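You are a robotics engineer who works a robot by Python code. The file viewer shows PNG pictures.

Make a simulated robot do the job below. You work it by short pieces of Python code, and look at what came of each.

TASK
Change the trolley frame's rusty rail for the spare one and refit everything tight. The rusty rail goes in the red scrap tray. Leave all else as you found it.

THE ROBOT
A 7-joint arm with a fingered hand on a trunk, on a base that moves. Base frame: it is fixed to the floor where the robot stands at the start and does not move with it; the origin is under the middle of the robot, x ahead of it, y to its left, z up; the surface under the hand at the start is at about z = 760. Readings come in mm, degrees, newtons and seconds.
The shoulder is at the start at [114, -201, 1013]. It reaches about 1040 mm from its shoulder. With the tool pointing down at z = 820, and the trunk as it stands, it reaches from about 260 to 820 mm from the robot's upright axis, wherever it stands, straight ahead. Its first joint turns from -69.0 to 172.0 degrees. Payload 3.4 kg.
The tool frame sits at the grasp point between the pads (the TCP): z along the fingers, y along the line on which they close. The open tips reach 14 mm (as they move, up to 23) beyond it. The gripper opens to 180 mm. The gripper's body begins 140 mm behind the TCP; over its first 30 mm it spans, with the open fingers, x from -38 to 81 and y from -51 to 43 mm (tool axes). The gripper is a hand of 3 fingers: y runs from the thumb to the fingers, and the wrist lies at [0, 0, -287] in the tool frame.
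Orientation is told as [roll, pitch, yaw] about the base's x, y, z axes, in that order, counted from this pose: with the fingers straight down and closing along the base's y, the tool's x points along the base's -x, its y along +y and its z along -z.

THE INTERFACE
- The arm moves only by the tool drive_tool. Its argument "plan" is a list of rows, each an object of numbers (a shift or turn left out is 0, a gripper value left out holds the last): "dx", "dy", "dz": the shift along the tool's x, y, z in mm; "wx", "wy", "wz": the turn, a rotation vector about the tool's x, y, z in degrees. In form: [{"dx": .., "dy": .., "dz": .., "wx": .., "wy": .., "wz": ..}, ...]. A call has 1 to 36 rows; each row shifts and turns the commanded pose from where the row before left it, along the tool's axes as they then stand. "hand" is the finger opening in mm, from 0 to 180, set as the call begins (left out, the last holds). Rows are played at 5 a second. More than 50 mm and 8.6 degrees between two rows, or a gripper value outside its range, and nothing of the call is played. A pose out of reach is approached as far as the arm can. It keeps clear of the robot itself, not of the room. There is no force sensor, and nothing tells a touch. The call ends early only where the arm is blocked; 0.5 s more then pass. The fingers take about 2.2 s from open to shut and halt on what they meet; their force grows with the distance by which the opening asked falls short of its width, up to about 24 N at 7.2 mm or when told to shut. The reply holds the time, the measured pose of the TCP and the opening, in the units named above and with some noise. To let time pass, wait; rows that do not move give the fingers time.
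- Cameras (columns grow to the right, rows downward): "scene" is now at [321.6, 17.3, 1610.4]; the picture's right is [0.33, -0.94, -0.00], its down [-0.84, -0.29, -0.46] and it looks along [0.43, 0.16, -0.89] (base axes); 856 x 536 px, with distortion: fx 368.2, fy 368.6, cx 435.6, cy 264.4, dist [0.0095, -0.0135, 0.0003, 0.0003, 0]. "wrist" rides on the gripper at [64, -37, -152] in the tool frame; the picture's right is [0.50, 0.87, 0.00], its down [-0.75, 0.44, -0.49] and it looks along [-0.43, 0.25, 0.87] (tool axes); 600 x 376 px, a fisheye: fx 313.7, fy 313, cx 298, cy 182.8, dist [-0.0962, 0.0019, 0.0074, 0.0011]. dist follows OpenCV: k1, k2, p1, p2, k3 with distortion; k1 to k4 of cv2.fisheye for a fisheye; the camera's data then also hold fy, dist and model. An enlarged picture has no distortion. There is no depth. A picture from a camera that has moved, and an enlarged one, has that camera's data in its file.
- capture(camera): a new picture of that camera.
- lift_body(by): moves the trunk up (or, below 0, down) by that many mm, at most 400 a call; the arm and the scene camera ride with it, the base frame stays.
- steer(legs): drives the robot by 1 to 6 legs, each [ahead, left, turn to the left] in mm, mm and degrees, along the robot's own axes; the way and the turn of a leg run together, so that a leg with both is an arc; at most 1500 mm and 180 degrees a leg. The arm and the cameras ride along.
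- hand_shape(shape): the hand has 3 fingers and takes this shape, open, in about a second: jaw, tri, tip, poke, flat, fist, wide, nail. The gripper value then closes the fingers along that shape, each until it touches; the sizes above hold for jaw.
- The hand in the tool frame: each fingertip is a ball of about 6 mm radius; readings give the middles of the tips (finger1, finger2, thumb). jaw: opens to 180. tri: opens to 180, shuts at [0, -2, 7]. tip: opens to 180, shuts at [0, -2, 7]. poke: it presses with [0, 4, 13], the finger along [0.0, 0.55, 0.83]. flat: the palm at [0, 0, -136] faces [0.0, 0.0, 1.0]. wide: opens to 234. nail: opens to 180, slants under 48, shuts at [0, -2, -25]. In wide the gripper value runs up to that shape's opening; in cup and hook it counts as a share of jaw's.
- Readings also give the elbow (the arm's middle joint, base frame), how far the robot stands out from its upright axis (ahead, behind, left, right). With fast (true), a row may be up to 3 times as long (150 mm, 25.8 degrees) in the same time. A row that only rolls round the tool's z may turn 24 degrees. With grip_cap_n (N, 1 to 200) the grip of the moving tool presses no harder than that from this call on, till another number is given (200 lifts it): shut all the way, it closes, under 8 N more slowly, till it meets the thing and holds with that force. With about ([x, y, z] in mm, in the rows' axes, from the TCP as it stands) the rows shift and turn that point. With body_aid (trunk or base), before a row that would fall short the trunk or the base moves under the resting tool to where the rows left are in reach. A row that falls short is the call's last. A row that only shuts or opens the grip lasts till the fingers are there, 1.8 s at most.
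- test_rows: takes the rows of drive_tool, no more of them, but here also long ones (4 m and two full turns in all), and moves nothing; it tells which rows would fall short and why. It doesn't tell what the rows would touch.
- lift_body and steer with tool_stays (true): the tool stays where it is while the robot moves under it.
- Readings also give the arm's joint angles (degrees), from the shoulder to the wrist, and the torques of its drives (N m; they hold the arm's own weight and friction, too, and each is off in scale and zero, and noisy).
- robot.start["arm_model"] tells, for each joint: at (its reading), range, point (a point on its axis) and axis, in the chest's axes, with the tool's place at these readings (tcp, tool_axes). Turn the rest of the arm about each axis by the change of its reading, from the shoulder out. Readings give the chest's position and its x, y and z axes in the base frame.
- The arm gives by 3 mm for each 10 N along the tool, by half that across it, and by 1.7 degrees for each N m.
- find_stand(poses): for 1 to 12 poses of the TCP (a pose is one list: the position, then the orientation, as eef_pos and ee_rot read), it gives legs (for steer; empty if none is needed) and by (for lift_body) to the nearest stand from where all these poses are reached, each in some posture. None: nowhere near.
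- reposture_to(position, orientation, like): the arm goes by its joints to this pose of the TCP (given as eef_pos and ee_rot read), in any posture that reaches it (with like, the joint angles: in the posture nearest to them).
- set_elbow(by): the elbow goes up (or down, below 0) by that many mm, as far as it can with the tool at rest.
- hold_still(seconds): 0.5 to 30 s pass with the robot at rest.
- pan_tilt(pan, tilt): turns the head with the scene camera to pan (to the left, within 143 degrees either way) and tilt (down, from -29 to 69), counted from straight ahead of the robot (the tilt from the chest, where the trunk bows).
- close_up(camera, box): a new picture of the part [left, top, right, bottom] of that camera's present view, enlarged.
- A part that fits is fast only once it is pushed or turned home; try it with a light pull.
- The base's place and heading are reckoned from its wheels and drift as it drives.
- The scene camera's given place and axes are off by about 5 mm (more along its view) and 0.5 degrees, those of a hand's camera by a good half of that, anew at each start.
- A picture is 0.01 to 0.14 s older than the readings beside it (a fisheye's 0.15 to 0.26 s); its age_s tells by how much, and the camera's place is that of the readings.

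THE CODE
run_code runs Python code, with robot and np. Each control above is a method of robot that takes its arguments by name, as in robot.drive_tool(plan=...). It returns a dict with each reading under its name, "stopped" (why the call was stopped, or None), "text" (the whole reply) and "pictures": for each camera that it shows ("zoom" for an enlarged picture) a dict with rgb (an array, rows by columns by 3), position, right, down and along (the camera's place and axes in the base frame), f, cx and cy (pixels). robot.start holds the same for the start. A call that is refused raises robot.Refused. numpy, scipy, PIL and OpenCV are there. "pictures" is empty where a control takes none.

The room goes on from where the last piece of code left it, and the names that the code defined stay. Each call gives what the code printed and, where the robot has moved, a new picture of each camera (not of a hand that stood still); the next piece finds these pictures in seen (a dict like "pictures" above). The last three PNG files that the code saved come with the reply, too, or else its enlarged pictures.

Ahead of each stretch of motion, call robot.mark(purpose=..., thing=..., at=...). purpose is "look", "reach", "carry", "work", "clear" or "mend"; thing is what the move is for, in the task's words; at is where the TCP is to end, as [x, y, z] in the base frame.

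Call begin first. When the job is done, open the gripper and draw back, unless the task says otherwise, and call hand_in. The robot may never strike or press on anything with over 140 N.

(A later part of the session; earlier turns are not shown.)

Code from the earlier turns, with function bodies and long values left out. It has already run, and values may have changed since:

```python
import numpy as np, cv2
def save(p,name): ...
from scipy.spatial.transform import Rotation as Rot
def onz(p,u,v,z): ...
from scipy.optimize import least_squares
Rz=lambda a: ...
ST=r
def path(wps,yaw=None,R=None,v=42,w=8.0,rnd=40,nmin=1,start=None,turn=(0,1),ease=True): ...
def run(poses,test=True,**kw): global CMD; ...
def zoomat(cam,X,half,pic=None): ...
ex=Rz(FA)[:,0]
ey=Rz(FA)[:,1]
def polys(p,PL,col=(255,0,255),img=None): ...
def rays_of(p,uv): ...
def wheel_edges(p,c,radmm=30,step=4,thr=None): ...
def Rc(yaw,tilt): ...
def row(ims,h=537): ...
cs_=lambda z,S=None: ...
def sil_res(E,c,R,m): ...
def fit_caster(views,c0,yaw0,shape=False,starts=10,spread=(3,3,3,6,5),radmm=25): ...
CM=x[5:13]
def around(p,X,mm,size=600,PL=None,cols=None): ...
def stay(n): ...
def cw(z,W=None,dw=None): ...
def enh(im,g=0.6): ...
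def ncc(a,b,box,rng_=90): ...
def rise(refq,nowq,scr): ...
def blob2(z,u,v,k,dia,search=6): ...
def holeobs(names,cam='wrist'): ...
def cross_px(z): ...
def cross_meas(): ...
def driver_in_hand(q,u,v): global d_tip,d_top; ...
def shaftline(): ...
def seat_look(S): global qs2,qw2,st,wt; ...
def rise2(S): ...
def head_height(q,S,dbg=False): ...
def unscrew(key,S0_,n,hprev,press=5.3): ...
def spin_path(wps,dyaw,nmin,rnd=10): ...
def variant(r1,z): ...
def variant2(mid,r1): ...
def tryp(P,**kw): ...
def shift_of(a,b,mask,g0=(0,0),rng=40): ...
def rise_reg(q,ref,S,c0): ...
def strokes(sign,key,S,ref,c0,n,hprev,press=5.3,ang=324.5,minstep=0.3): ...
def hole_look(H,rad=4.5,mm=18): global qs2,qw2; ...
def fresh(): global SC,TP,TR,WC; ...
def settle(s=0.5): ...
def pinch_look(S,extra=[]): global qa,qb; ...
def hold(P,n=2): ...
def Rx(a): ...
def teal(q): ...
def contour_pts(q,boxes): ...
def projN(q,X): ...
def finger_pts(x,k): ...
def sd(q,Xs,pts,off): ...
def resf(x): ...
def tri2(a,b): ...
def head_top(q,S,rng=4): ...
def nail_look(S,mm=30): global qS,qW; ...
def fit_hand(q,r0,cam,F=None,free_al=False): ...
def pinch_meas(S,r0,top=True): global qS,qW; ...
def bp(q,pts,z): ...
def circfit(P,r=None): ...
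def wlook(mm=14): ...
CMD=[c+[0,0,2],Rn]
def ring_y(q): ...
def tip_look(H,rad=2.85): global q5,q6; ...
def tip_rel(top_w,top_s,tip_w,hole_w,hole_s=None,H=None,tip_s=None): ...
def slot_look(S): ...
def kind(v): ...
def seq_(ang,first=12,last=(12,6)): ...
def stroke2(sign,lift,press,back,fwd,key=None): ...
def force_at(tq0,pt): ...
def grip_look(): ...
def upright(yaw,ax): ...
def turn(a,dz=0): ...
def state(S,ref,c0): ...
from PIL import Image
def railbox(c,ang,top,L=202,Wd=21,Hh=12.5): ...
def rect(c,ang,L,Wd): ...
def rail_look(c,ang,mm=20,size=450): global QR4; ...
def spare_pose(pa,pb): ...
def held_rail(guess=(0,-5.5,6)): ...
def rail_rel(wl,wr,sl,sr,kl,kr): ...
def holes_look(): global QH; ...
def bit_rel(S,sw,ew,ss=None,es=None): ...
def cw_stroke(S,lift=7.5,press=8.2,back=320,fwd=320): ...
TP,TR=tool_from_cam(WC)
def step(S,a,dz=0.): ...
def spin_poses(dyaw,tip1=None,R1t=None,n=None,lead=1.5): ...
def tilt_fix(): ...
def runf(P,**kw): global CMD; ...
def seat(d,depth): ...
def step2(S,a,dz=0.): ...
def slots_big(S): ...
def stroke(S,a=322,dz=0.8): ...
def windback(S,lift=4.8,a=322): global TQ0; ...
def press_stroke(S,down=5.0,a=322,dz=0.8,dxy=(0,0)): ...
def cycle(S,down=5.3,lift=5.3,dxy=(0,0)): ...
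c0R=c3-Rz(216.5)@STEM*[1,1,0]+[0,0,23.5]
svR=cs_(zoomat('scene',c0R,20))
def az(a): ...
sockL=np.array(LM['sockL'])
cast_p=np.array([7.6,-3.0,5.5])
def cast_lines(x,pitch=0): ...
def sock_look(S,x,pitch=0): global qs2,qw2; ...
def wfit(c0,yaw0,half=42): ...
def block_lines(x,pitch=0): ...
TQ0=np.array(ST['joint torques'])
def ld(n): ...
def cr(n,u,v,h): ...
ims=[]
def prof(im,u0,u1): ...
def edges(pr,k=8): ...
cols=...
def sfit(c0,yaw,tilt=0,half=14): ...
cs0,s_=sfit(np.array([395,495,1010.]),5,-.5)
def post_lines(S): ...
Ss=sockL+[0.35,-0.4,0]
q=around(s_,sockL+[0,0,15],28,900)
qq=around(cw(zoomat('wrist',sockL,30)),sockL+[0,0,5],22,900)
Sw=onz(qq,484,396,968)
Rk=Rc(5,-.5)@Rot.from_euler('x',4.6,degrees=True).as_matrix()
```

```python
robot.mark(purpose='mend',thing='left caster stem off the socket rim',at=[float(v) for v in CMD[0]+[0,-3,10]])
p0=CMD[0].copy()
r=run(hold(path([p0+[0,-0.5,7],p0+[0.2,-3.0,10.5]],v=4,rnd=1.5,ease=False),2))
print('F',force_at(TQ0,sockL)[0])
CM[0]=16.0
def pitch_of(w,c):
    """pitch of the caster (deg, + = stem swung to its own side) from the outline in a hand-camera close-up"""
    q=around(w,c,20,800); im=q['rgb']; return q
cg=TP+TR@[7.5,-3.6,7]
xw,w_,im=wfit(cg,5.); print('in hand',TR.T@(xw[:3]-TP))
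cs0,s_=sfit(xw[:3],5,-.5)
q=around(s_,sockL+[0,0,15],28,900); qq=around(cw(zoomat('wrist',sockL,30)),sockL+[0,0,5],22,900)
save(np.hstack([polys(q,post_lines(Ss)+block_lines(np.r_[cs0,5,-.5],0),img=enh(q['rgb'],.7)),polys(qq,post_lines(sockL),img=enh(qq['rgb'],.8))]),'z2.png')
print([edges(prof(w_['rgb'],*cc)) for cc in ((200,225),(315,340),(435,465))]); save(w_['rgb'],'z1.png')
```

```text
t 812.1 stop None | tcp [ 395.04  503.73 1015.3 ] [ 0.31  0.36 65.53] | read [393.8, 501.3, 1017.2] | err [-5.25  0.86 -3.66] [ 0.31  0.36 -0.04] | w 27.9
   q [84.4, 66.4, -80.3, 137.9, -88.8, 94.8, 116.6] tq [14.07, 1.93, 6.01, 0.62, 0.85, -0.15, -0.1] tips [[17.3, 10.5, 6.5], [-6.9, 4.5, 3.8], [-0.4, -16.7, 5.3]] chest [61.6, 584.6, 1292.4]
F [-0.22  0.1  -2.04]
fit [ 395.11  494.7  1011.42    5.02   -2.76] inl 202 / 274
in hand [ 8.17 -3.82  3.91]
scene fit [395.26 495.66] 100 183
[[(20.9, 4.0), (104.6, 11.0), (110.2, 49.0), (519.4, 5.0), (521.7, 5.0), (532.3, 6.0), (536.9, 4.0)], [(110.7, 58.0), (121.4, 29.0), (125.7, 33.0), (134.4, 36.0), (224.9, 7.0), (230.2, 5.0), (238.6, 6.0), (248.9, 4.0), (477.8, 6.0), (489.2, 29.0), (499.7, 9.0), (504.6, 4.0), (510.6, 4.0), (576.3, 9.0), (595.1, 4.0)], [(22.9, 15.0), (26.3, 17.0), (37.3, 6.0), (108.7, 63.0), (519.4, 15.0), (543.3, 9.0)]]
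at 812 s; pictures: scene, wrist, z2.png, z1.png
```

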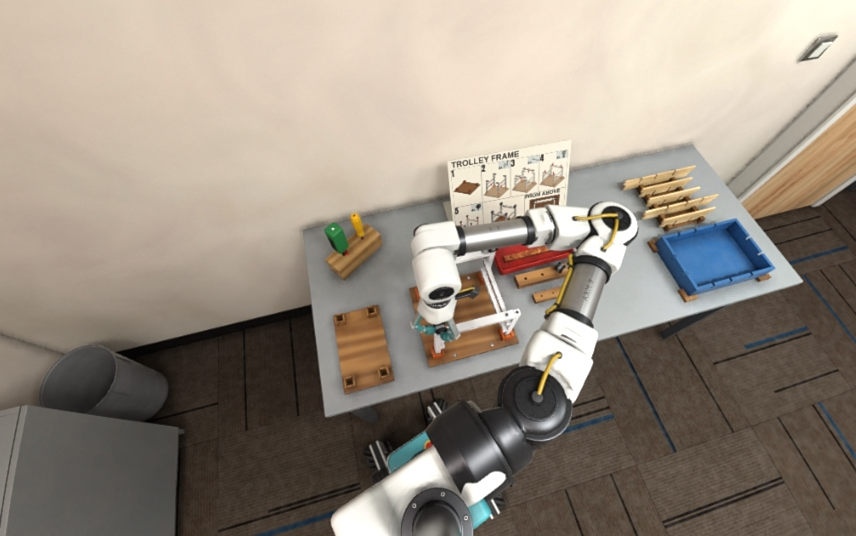

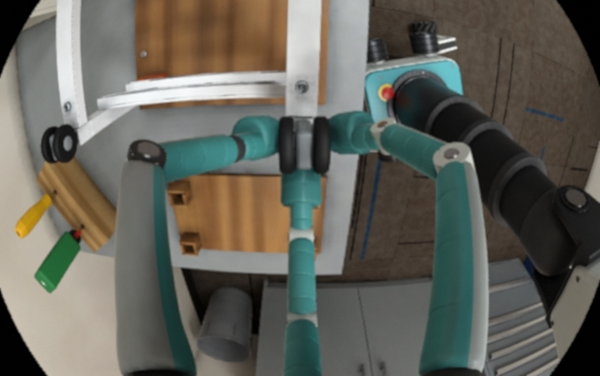

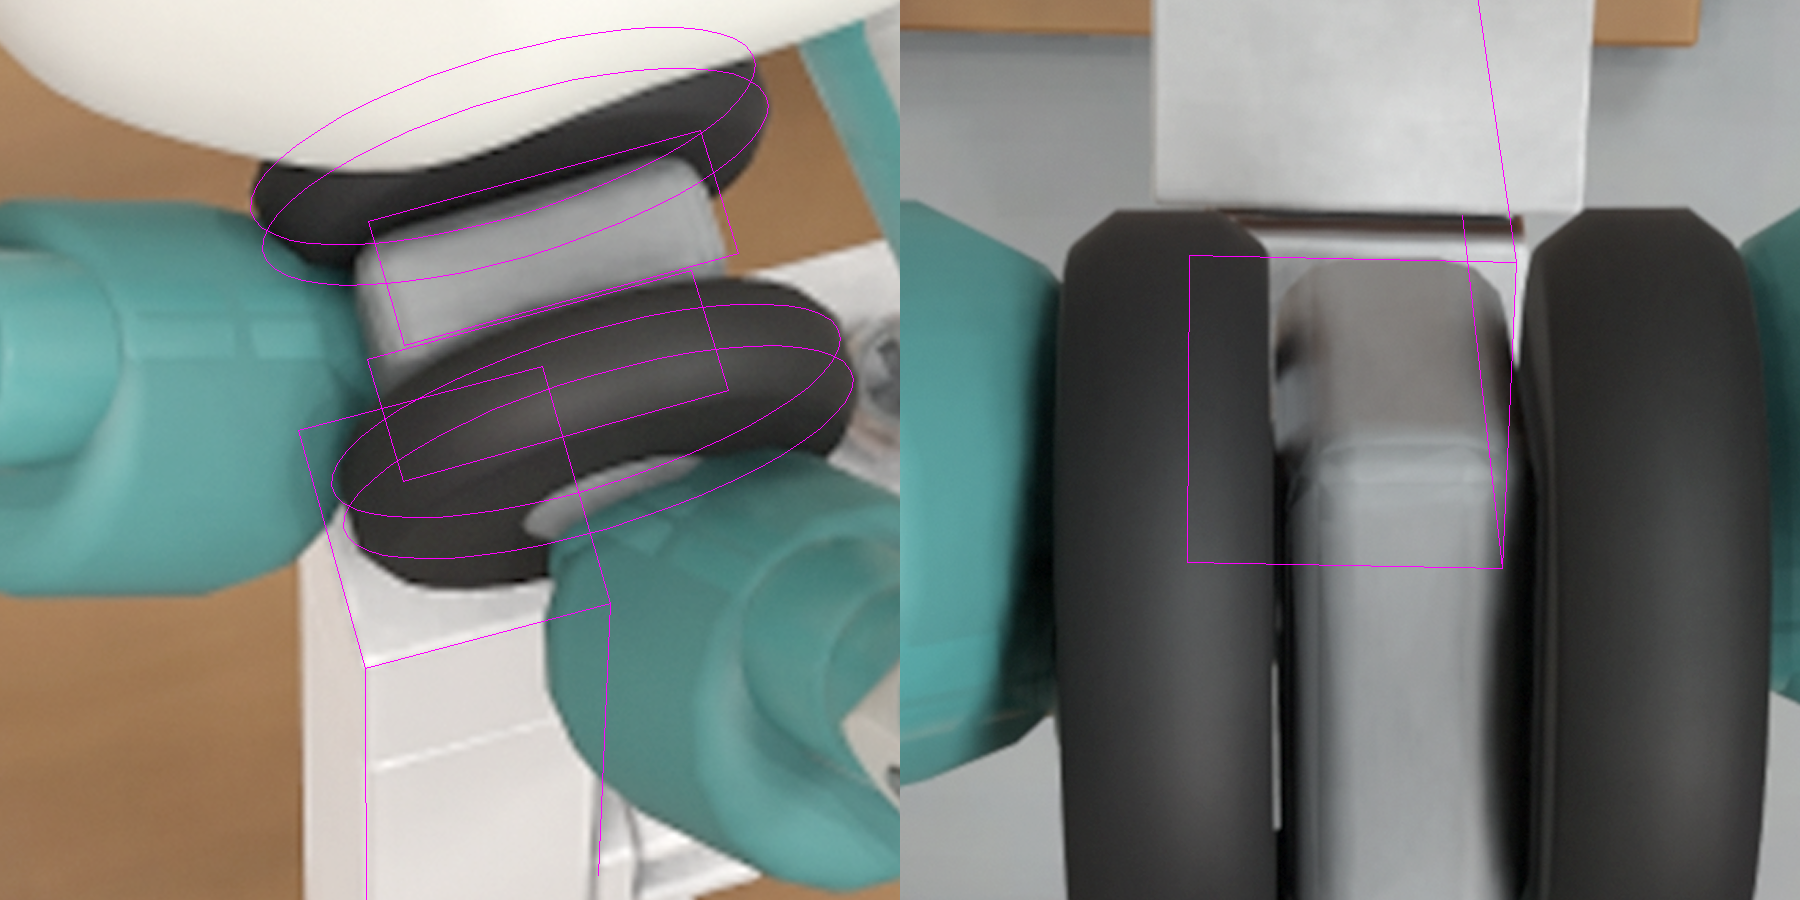

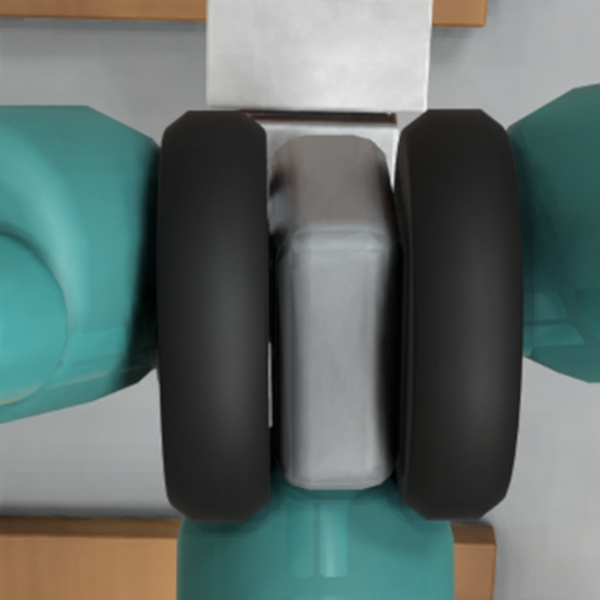

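```python
TQ0=np.array(ST['joint torques']); p0=CMD[0].copy()
def cast_state(S,Ss_,yaw=5.,tilt=-.5):
    global w_,s_,xw,cs0,qq
    xw,w_,im=wfit(TP+TR@cast_p,yaw); print('in hand',TR.T@(xw[:3]-TP))
    cs0,s_=sfit(xw[:3],yaw,tilt); print('scene centre-socket',Rz(-4.27)@(cs0-Ss_),' wrist centre-socket',Rz(-4.27)@(xw[:3]-S))
    q=around(s_,S+[0,0,15],28,900); qq=around(cw(zoomat('wrist',S,30)),S+[0,0,5],22,900)
    save(np.hstack([polys(q,post_lines(Ss_)+block_lines(np.r_[cs0,yaw,tilt],0),img=enh(q['rgb'],.7)),polys(qq,post_lines(S),img=enh(qq['rgb'],.8))]),'z2.png')
    print([edges(prof(w_['rgb'],*cc)) for cc in ((200,225),(315,340),(435,465))])
cast_p=np.array([7.5,-3.6,7])
robot.mark(purpose='carry',thing='left caster into its socket',at=[float(v) for v in p0+[1,0.8,-20]])
r=run(hold(path([p0+[1.1,0.8,-1.5],p0+[1.1,0.8,-8]],v=2.5,rnd=.5,ease=False),2))
print('F',force_at(TQ0,sockL)[0]); cast_state(sockL,Ss)
```

```text
t 814.0 stop None | tcp [ 396.53  505.06 1008.3 ] [ 0.24  0.23 65.54] | read [395.2, 504.3, 1009.2] | err [-4.86  1.4  -2.66] [ 0.24  0.23 -0.03] | w 27.9
   q [83.5, 66.5, -80.8, 137.8, -90.0, 94.1, 116.5] tq [14.11, 2.48, 5.96, 0.65, 0.92, 0.0, -0.07] tips [[17.3, 10.5, 6.5], [-6.9, 4.5, 3.8], [-0.4, -16.7, 5.3]] chest [61.6, 584.7, 1292.4]
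F [-0.1  -0.48  0.39]
fit [ 396.56  496.02 1004.19    4.98   -2.75] inl 204 / 268
in hand [ 8.2  -3.79  4.13]
scene fit [396.   496.21] 100 180
scene centre-socket [-0.52 -5.06 36.23]  wrist centre-socket [ 0.35 -5.71 36.23]
[[(26.5, 4.0), (29.4, 6.0), (108.8, 50.0), (518.2, 4.0), (520.9, 4.0), (531.8, 7.0)], [(131.6, 28.0), (136.0, 38.0), (217.6, 7.0), (223.2, 5.0), (227.1, 5.0), (234.5, 6.0), (245.8, 4.0), (477.1, 5.0), (488.1, 25.0), (498.9, 10.0), (504.1, 5.0), (509.8, 4.0), (576.6, 8.0), (595.7, 4.0)], [(31.5, 9.0), (35.1, 11.0), (108.0, 54.0), (518.7, 29.0), (526.8, 4.0), (538.2, 4.0), (558.2, 8.0)]]
at 814 s; pictures: scene, wrist, z2.png
```

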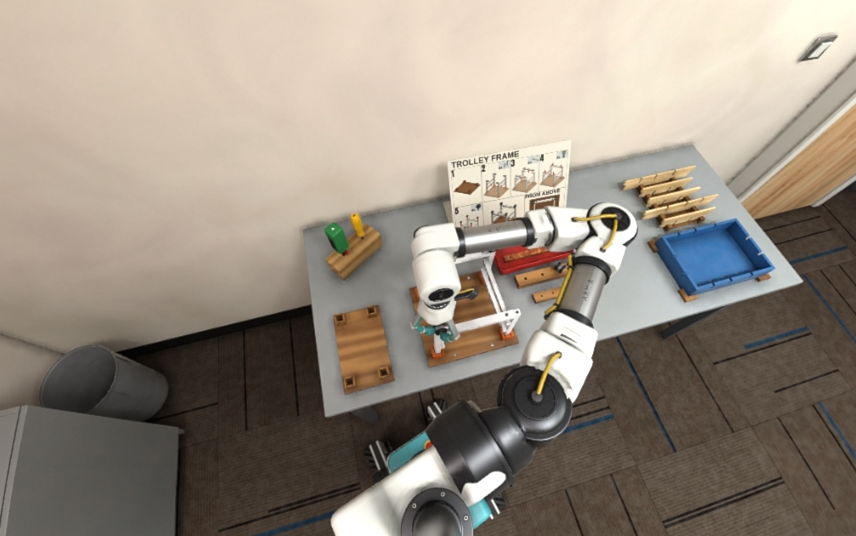

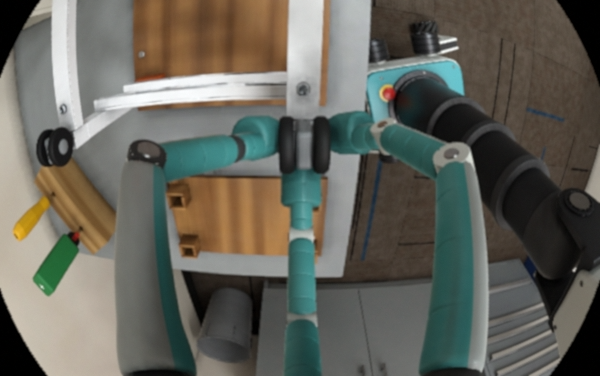

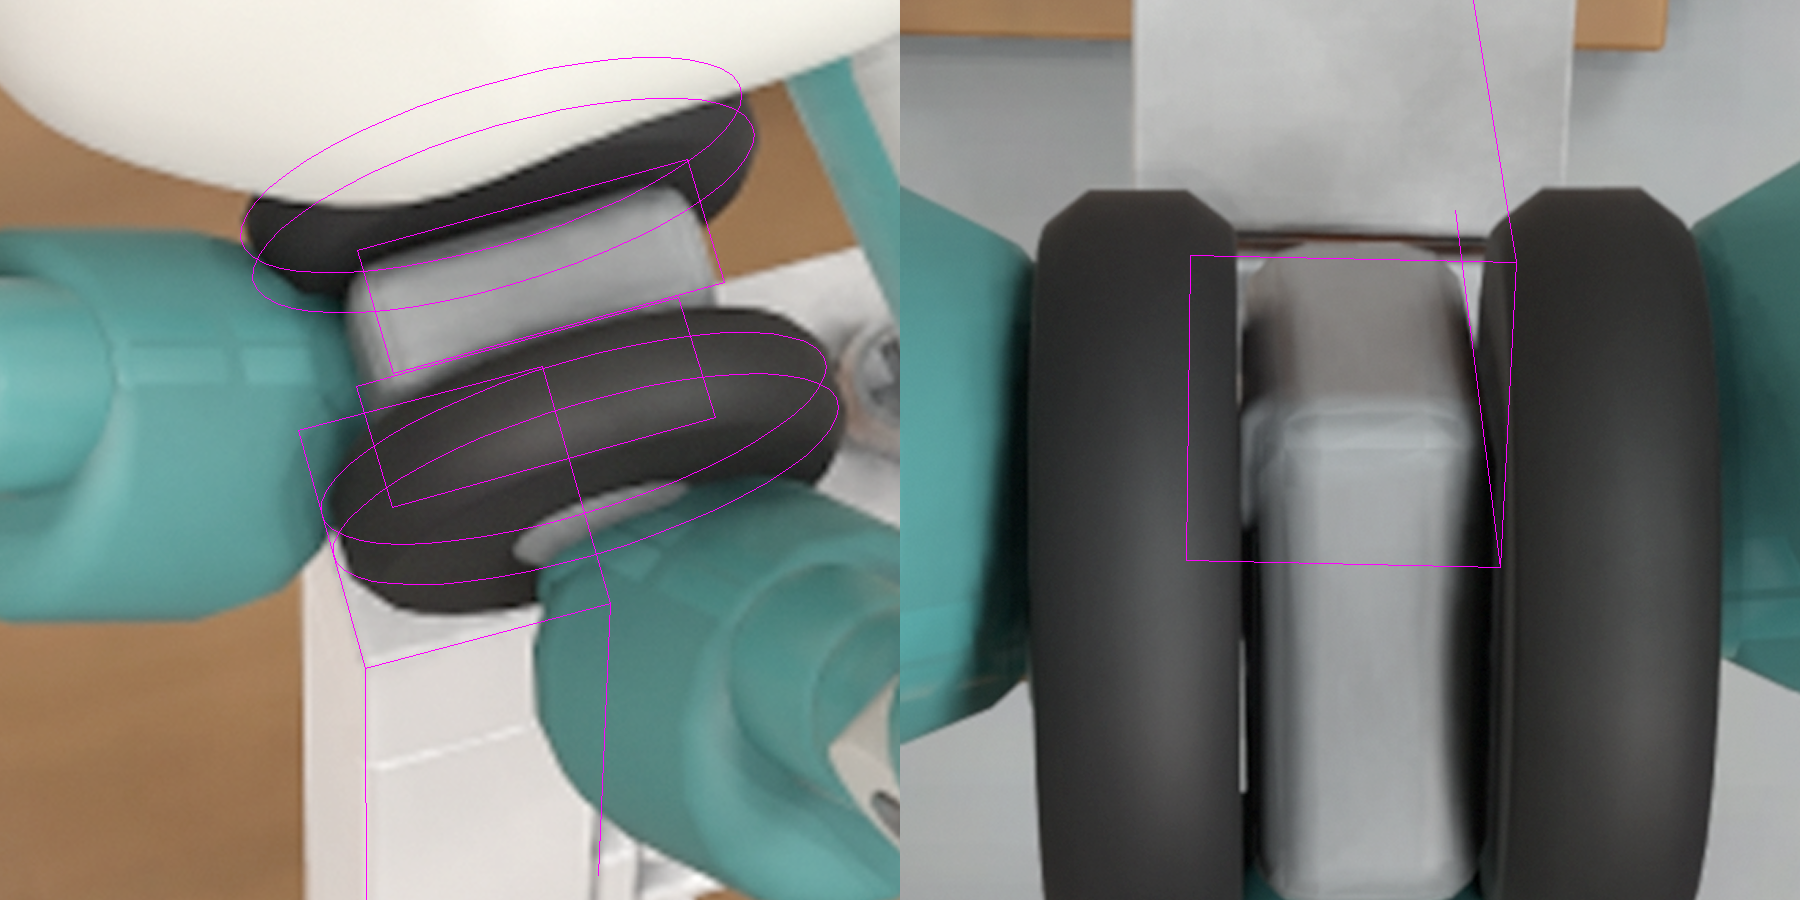

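```python
p0=CMD[0].copy()
robot.mark(purpose='work',thing='press the left caster home in its socket',at=[float(v) for v in p0+[0,1,-14]])
r=run(hold(path([p0+[0,1.0,-3],p0+[0,1.2,-12]],v=3,rnd=.5,ease=False),2))
print('F',force_at(TQ0,sockL)[0]); cast_state(sockL,Ss)
```

```text
t 816.0 stop None | tcp [396.4  505.43 997.39] [ 0.21  0.31 65.56] | read [394.9, 503.7, 997.1] | err [-4.99  0.57 -1.57] [ 0.21  0.31 -0.01] | w 27.7
   q [82.1, 66.3, -81.5, 137.7, -91.8, 93.3, 116.4] tq [14.1, 2.69, 5.6, 1.04, 0.85, -0.12, -0.06] tips [[17.3, 10.5, 6.5], [-6.9, 4.5, 3.8], [-0.4, -16.7, 5.3]] chest [61.5, 584.7, 1292.4]
F [-0.28 -0.18 -1.05]
fit [396.43 496.56 993.25   4.78  -2.92] inl 203 / 253
in hand [ 8.05 -3.72  4.17]
scene fit [396.15 497.31] 99 179
scene centre-socket [-0.28 -3.97 25.29]  wrist centre-socket [ 0.26 -5.17 25.29]
[[(4.5, 6.0), (42.1, 6.0), (110.6, 44.0), (519.8, 5.0), (523.1, 5.0), (533.6, 7.0), (538.3, 3.0)], [(7.7, 5.0), (123.8, 8.0), (134.5, 20.0), (222.0, 7.0), (227.0, 6.0), (231.6, 4.0), (239.3, 6.0), (250.1, 5.0), (478.4, 5.0), (490.4, 28.0), (500.8, 8.0), (505.9, 7.0), (576.8, 9.0), (595.9, 4.0)], [(1.9, 3.0), (44.2, 4.0), (98.2, 3.0), (109.9, 40.0), (520.7, 32.0), (548.0, 3.0), (551.7, 3.0), (560.0, 3.0), (582.2, 8.0)]]
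at 816 s; pictures: scene, wrist, z2.png
```

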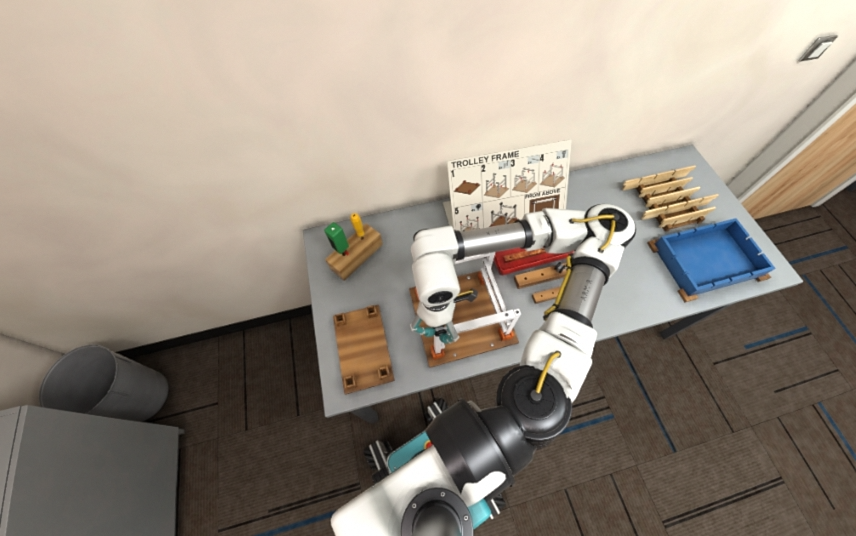

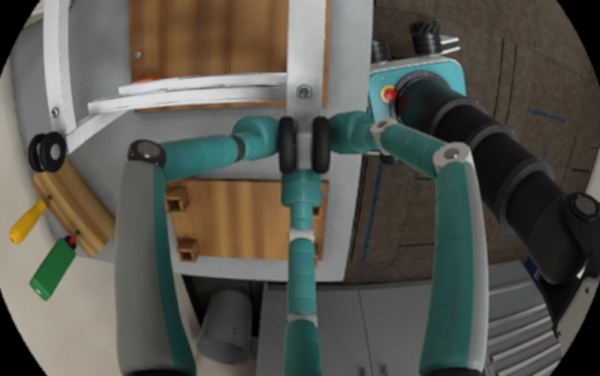

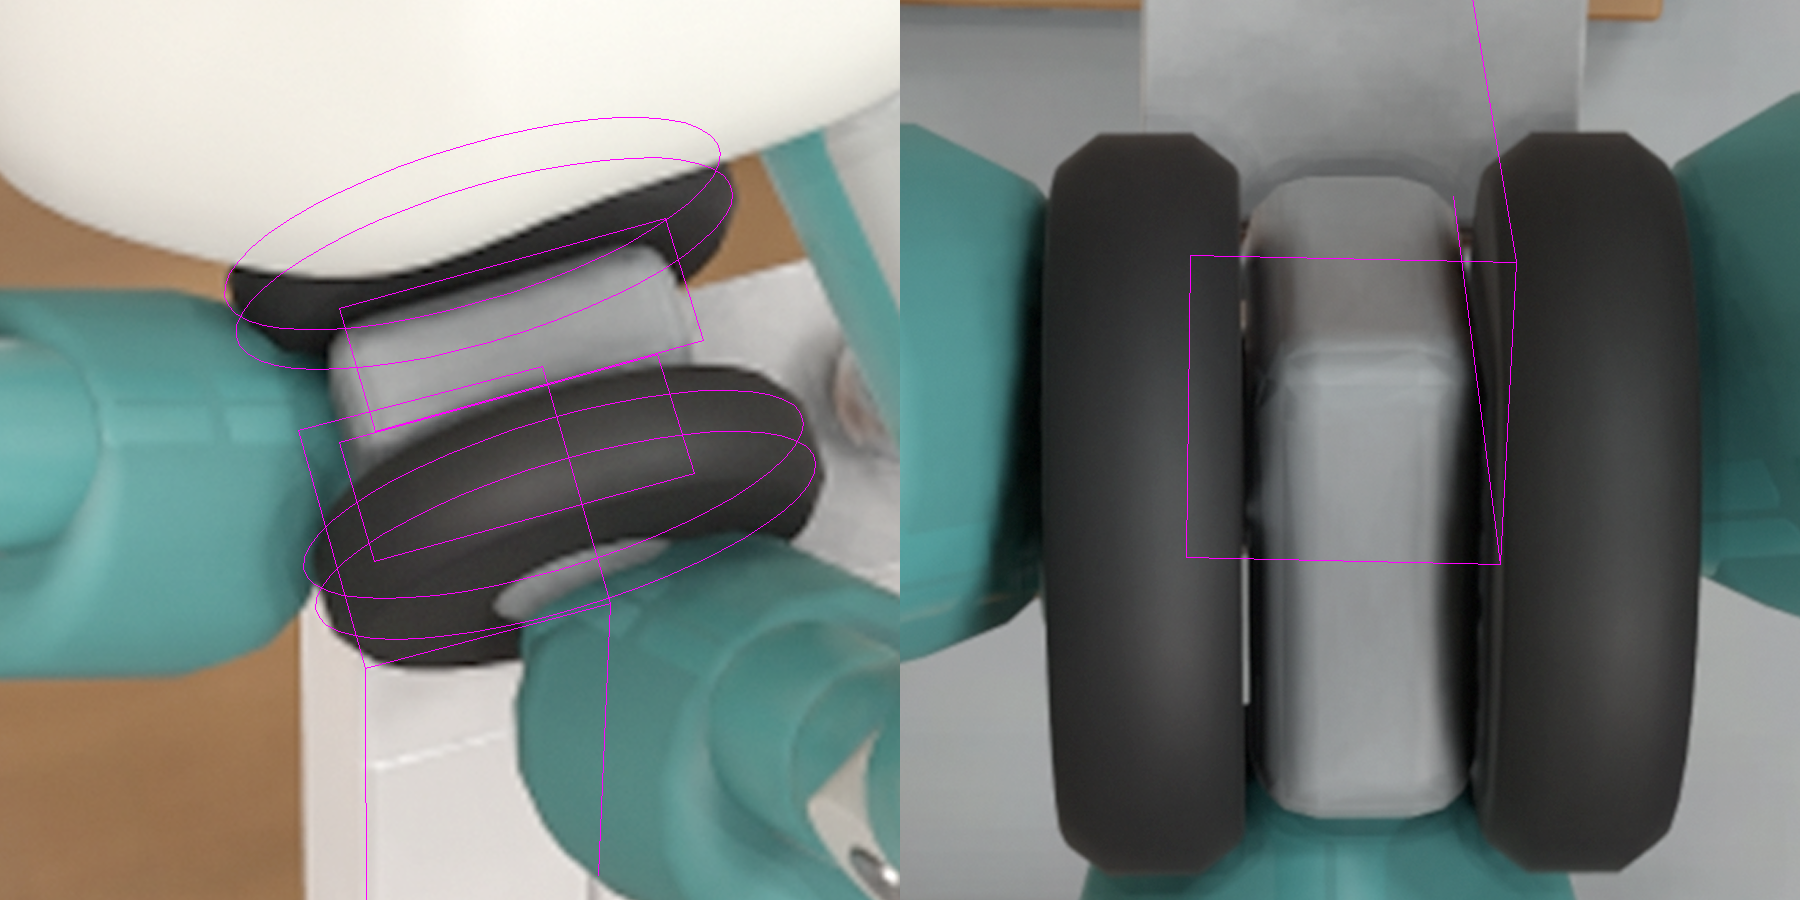

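```python
p0=CMD[0].copy(); pfree=p0.copy(); q_before=around(s_,sockL+[0,0,15],28,900)
r=run(hold(path([p0+[0.3,0.3,-9]],v=2.5,ease=False),2))
print('F',force_at(TQ0,sockL)[0]); cast_state(sockL,Ss)
```

```text
t 817.9 stop None | tcp [396.36 506.82 993.28] [ 0.06  0.41 65.53] | read [394.0, 506.5, 994.0] | err [-5.33  1.66  3.33] [ 0.06  0.41 -0.04] | w 28.4
   q [81.7, 66.0, -81.6, 137.5, -92.4, 93.2, 116.5] tq [9.47, 2.67, 1.9, 1.09, 0.02, -0.22, -0.08] tips [[17.3, 10.5, 6.5], [-6.3, 2.9, 2.8], [-0.4, -16.7, 5.3]] chest [60.7, 584.2, 1292.2]
F [ -0.9   -0.2  -16.26]
fit [396.66 497.47 991.09   4.57  -2.7 ] inl 192 / 245
in hand [ 8.37 -4.15  2.25]
scene fit [396.63 498.07] 99 175
scene centre-socket [ 0.25 -3.25 23.13]  wrist centre-socket [ 0.56 -4.28 23.13]
[[(3.4, 4.0), (43.7, 5.0), (111.9, 47.0), (525.1, 5.0), (538.3, 6.0)], [(5.6, 5.0), (11.5, 3.0), (119.4, 4.0), (124.0, 7.0), (134.4, 18.0), (230.2, 7.0), (235.2, 5.0), (244.0, 6.0), (254.7, 4.0), (483.6, 5.0), (495.7, 29.0), (506.0, 7.0), (510.8, 5.0), (515.0, 3.0), (518.7, 3.0), (571.3, 8.0), (590.5, 4.0)], [(100.2, 4.0), (111.7, 36.0), (526.6, 30.0), (566.5, 3.0), (587.7, 6.0)]]
at 818 s; pictures: scene, wrist, z2.png
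```

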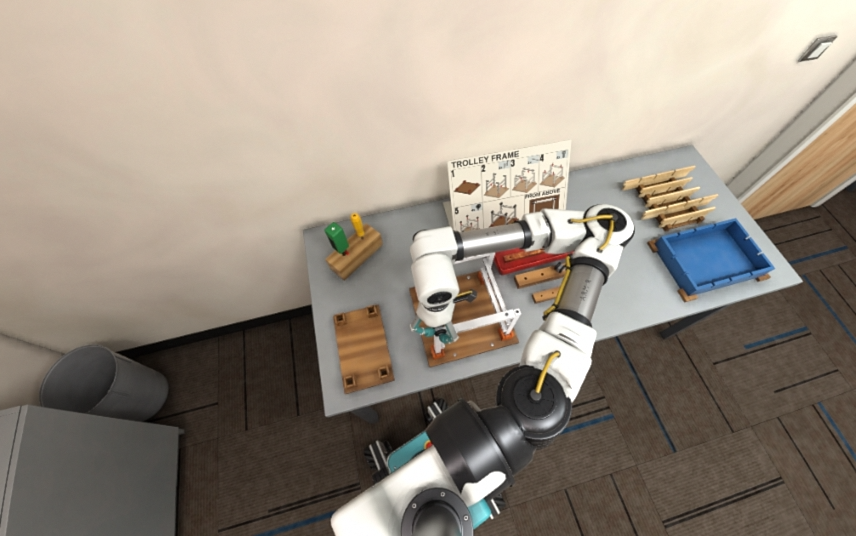

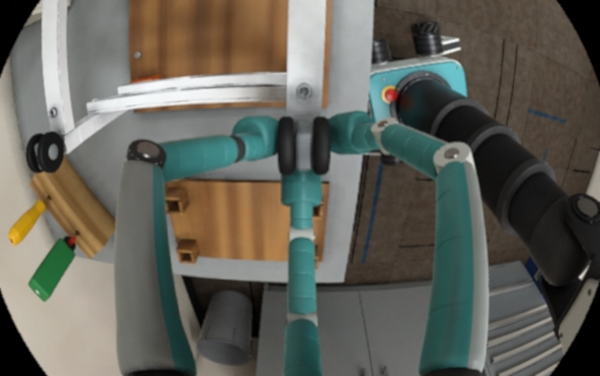

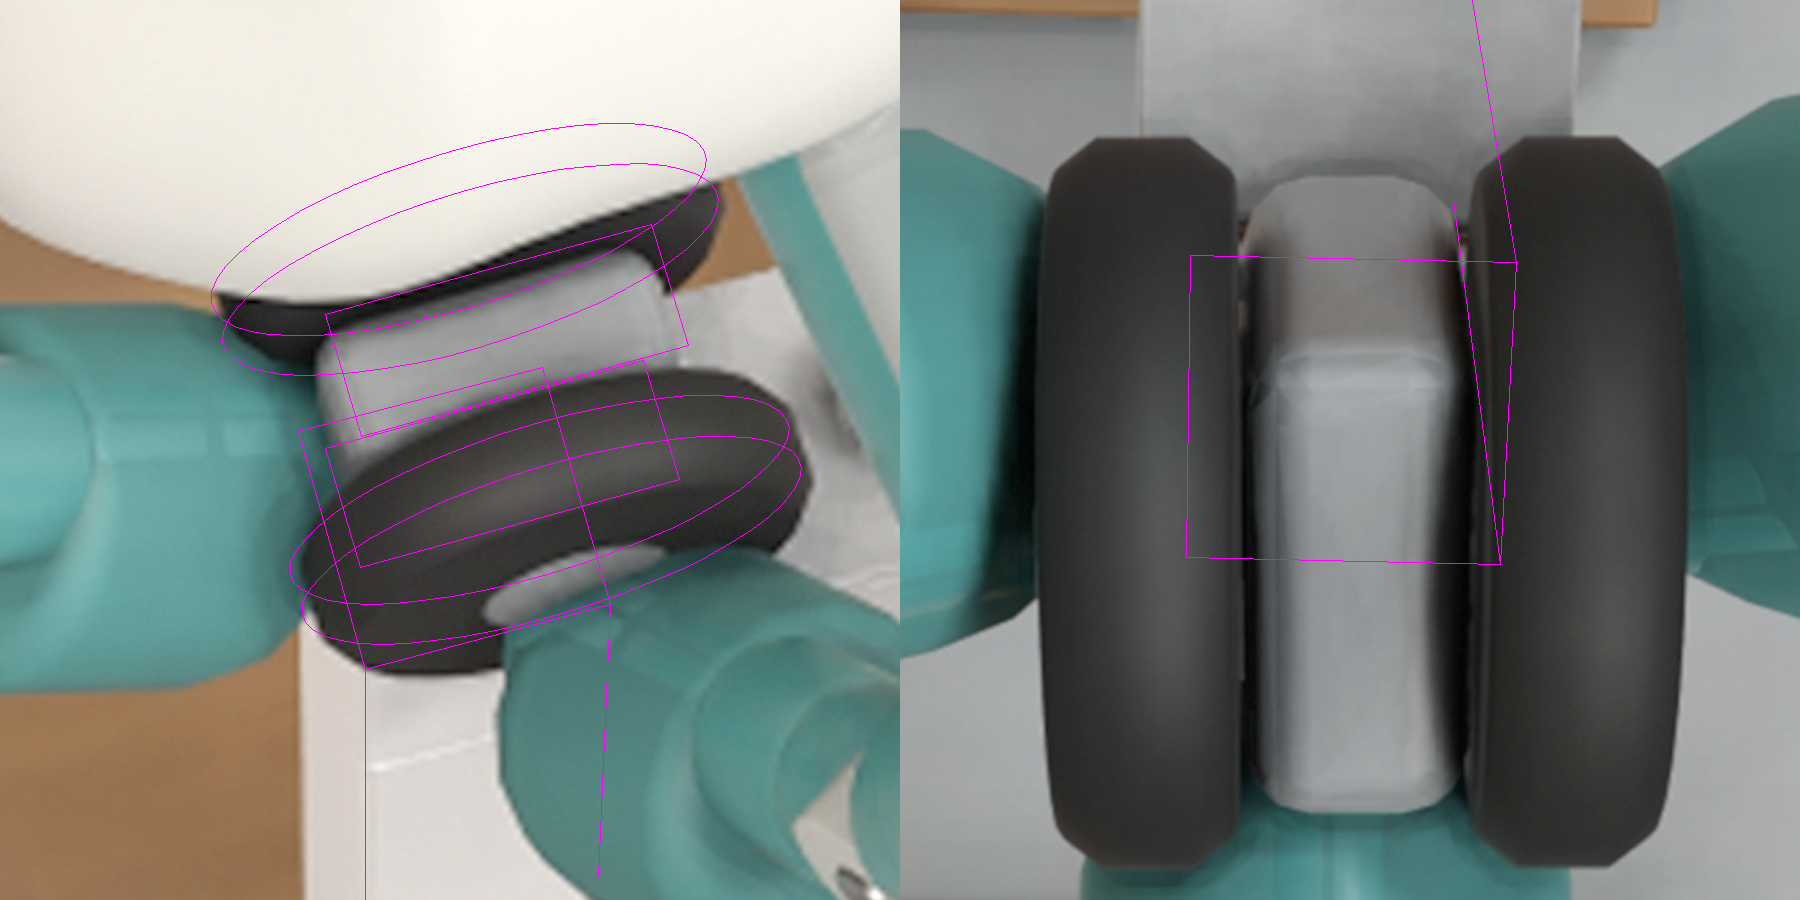

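```python
q_home=around(s_,sockL+[0,0,15],28,900)
robot.mark(purpose='work',thing='light pull on the left caster to check that it holds',at=[float(v) for v in CMD[0]+[0,0,9.5]])
r=run(hold(path([CMD[0]+[-0.2,-0.5,9.6]],v=2.5,ease=False),2))
print('F',force_at(TQ0,sockL)[0]); cast_state(sockL,Ss)
q_pull=around(s_,sockL+[0,0,15],28,900); save(np.hstack([cv2.resize(x['rgb'],(640,640)) for x in (q_before,q_home,q_pull)]),'z3.png')
```

```text
t 819.7 stop None | tcp [395.81 505.32 996.44] [ 0.35  0.26 65.49] | read [394.7, 505.4, 996.3] | err [-5.68  0.66 -3.12] [ 0.35  0.26 -0.08] | w 28.3
   q [81.8, 66.4, -81.3, 137.6, -91.9, 93.2, 116.3] tq [15.46, 1.98, 6.93, 0.56, 0.68, 0.2, -0.09] tips [[17.3, 10.5, 6.5], [-7.1, 3.7, 4.8], [-0.4, -16.7, 5.3]] chest [61.6, 585.4, 1291.4]
F [ 1.24 -1.    3.44]
fit [395.9  496.27 992.51   4.69  -2.76] inl 201 / 248
in hand [ 8.18 -3.86  3.94]
scene fit [396.68 497.48] 101 179
scene centre-socket [ 0.26 -3.84 24.56]  wrist centre-socket [-0.28 -5.41 24.56]
[[(41.4, 6.0), (109.2, 44.0), (520.8, 5.0), (531.9, 7.0), (536.6, 3.0)], [(6.4, 4.0), (71.8, 3.0), (115.6, 4.0), (120.5, 8.0), (130.8, 15.0), (224.0, 7.0), (231.4, 4.0), (239.4, 6.0), (250.1, 5.0), (478.1, 5.0), (489.1, 31.0), (500.0, 8.0), (504.3, 7.0), (571.7, 8.0), (590.9, 4.0)], [(97.0, 5.0), (108.3, 37.0), (519.8, 33.0), (582.0, 6.0)]]
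at 820 s; pictures: scene, wrist, z2.png, z3.png
```

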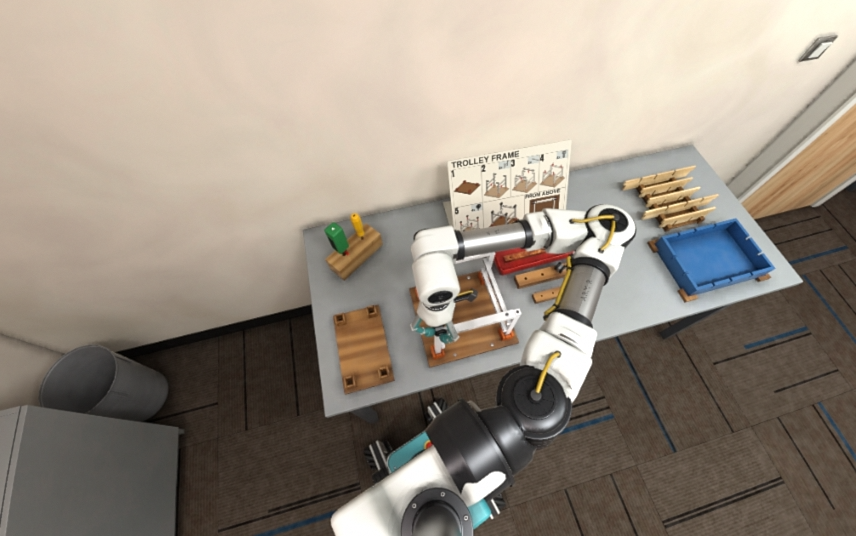

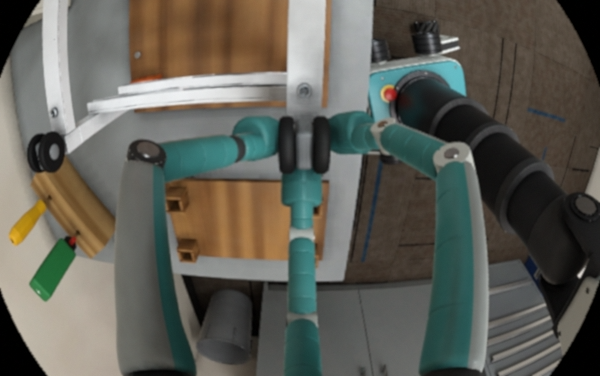

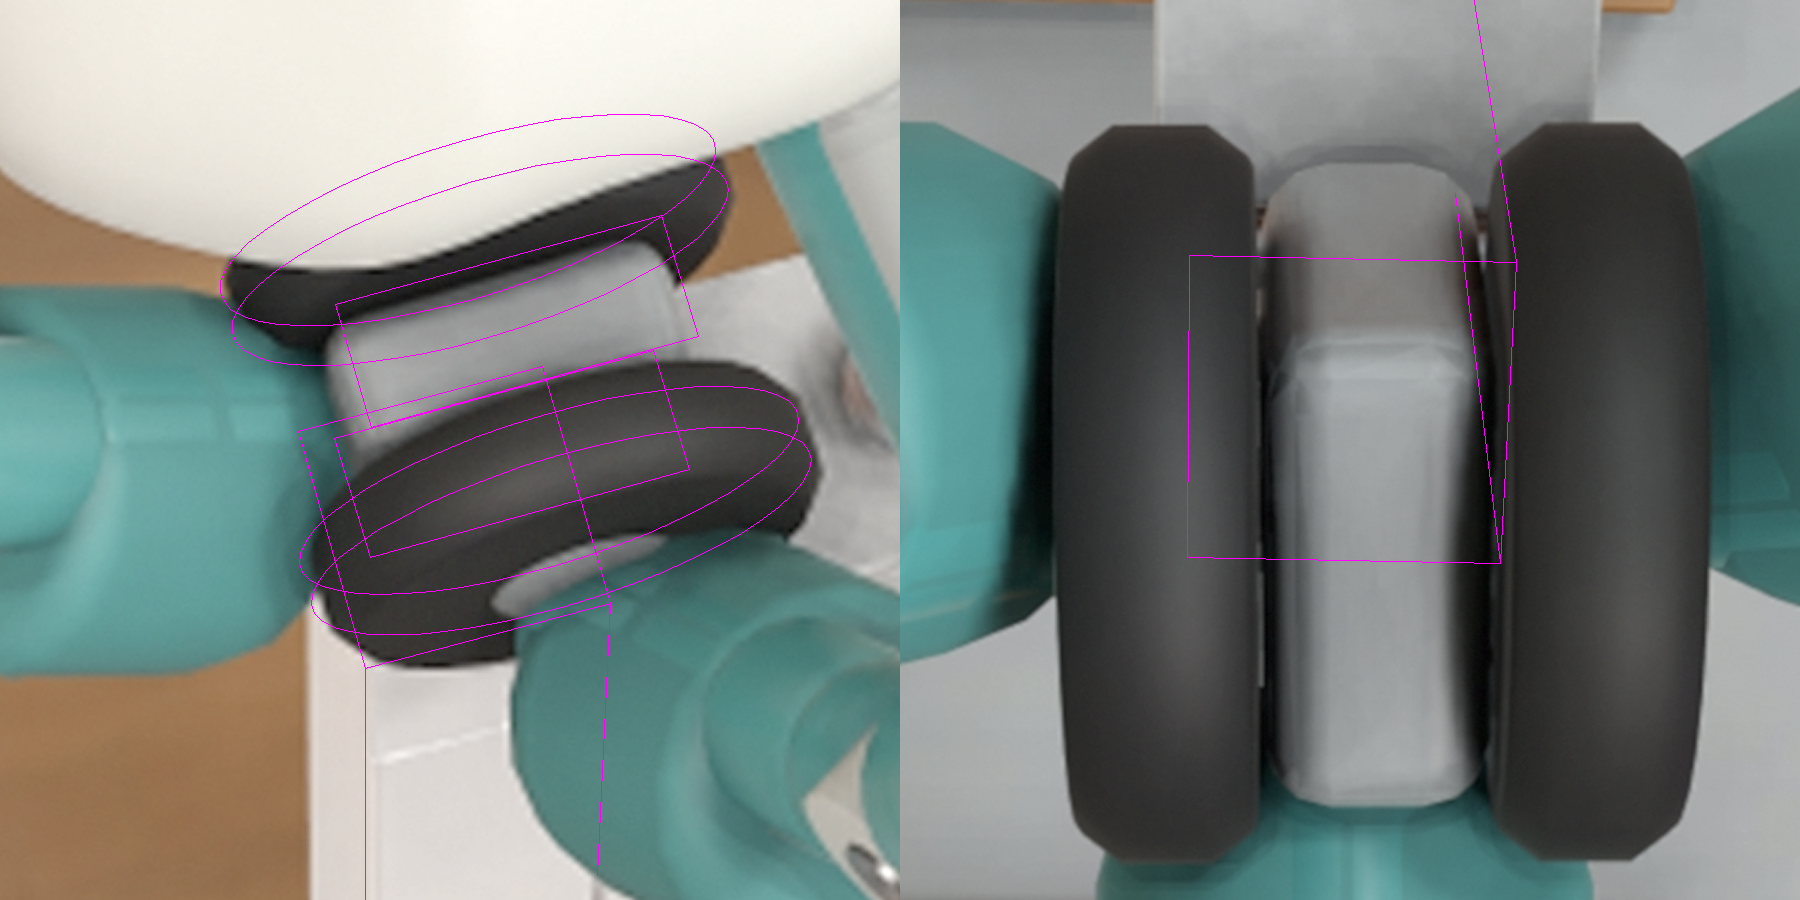

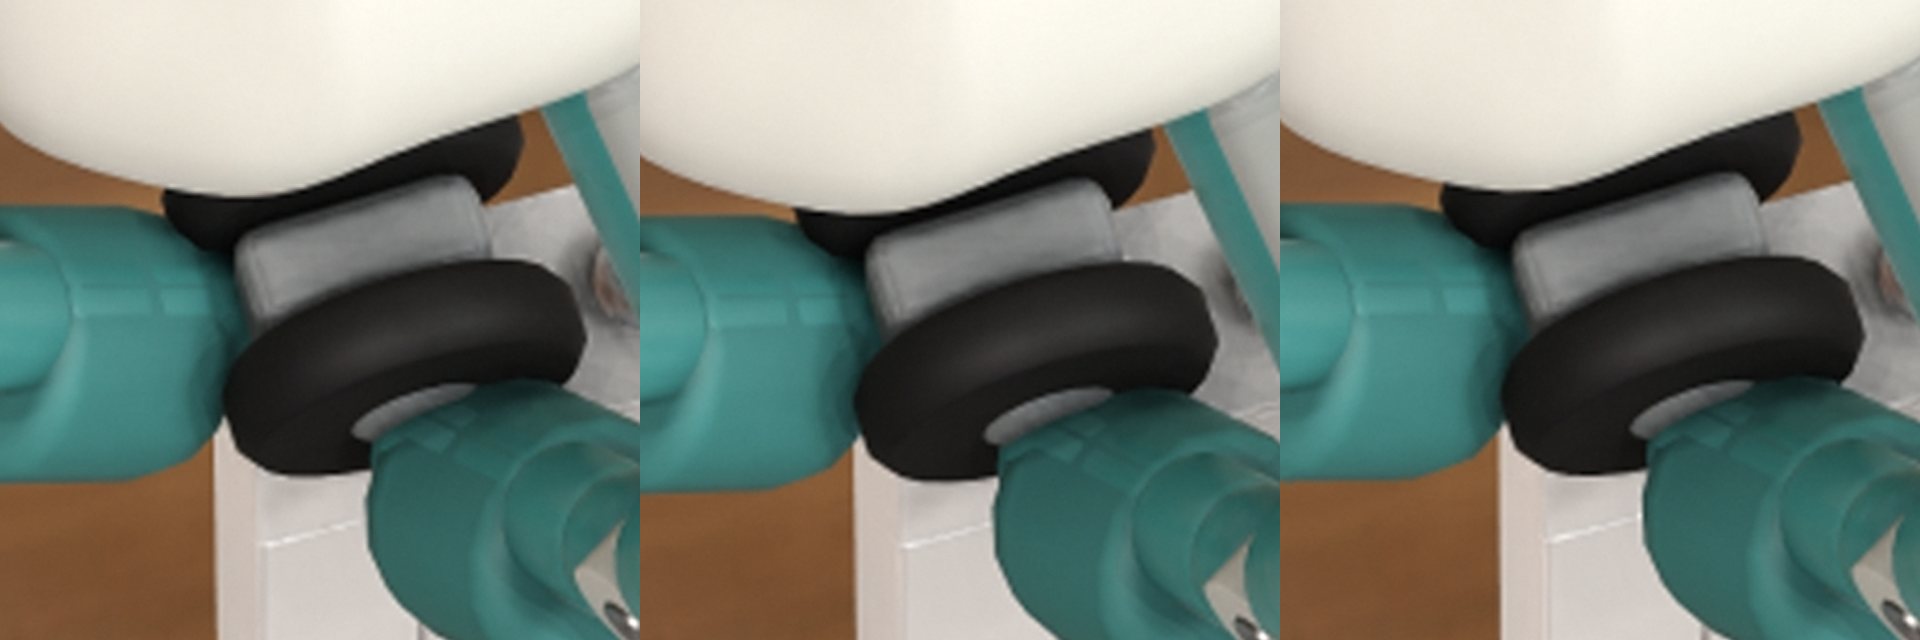

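```python
p0=CMD[0].copy(); pn=p0+[-0.3,0.4,-2.4]
robot.mark(purpose='clear',thing='left caster fitted',at=[float(v) for v in pn+[0,0,60]])
r=run(path([pn],nmin=2,ease=False))
gR=c0R+8.3*az(127)+[5.2,-1.2,6.5+2]
P=[(pn,CMD[1])]*3+path([pn+[0,0,35]],nmin=2,ease=False)
P2=path([pn+[5,-8,70],(520,270,1065),(gR[0],gR[1]+15,990),gR+[0,0,50]],yaw=97,start=P[-1],rnd=[25,90,70],turn=(0.1,0.8),v=46)
print(np.array([p for p,R in P2]).round(0).tolist())
r=run(P,hand=58)
robot.mark(purpose='reach',thing='right caster in the parking strip',at=[float(v) for v in gR])
if r['stopped'] is None: r=run(hold(P2,2))
wz=zoomat('wrist',c0R,45); xR,ims=fit_caster([cw(wz),svR],c0R,217); save(row(ims),'z1.png')
sLn=cs_(zoomat('scene',sockL+[0,0,15],18)); save(np.hstack([cv2.resize(ld(68),(856,537)),sLn['rgb']]),'z2.png')
```

```text
t 820.8 stop None | tcp [395.98 505.82 995.13] [ 0.29  0.24 65.39] | read [395.0, 504.6, 995.6] | err [-5.21  0.76 -2.03] [ 0.29  0.24 -0.18] | w 28.4
   q [81.7, 66.3, -81.3, 137.7, -92.1, 93.2, 116.4] tq [14.16, 2.48, 5.44, 1.11, 0.95, 0.47, -0.13] tips [[17.3, 10.5, 6.5], [-7.1, 3.7, 4.8], [-0.4, -16.7, 5.3]] chest [61.6, 585.6, 1291.5]
[[404.0, 501.0, 1049.0], [416.0, 477.0, 1067.0], [436.0, 438.0, 1067.0], [455.0, 399.0, 1066.0], [475.0, 360.0, 1066.0], [494.0, 321.0, 1065.0], [512.0, 282.0, 1060.0], [528.0, 242.0, 1051.0], [542.0, 203.0, 1040.0], [556.0, 164.0, 1026.0], [569.0, 125.0, 1011.0], [580.0, 90.0, 988.0], [586.0, 68.0, 952.0], [588.0, 59.0, 910.0], [588.0, 55.0, 881.0], [588.0, 53.0, 867.0]]
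t 823.3 stop None | tcp [ 397.68  505.99 1030.56] [ 0.25  0.18 65.46] | read [395.4, 504.7, 1029.2] | err [-3.52  0.93 -1.6 ] [ 0.25  0.18 -0.11] | w 57.3
   q [86.9, 66.0, -80.1, 137.4, -86.4, 95.7, 116.8] tq [14.91, 0.66, 6.36, -0.2, 0.96, -0.02, -0.14] tips [[30.3, 17.6, 6.7], [-30.5, 17.5, 6.8], [-0.3, -34.6, 6.7]] chest [61.3, 585.3, 1291.8]
t 827.1 stop None | tcp [583.66  54.49 863.64] [ 0.26  0.12 96.92] | read [581.7, 52.7, 864.7] | err [-3.97  1.12 -2.98] [ 0.26  0.12 -0.08] | w 57.3
   q [74.5, 100.1, -98.3, 79.2, -82.6, 66.7, -8.8] tq [5.81, 7.58, 7.2, -0.37, 0.72, -0.22, -0.04] tips [[30.3, 17.6, 6.7], [-30.5, 17.5, 6.8], [-0.3, -34.6, 6.7]] chest [60.8, 581.9, 1289.0]
fit [589.39  48.96 805.41 216.31   1.69] inl 194 / 296
at 827 s; pictures: scene, wrist, z1.png, z2.png
```

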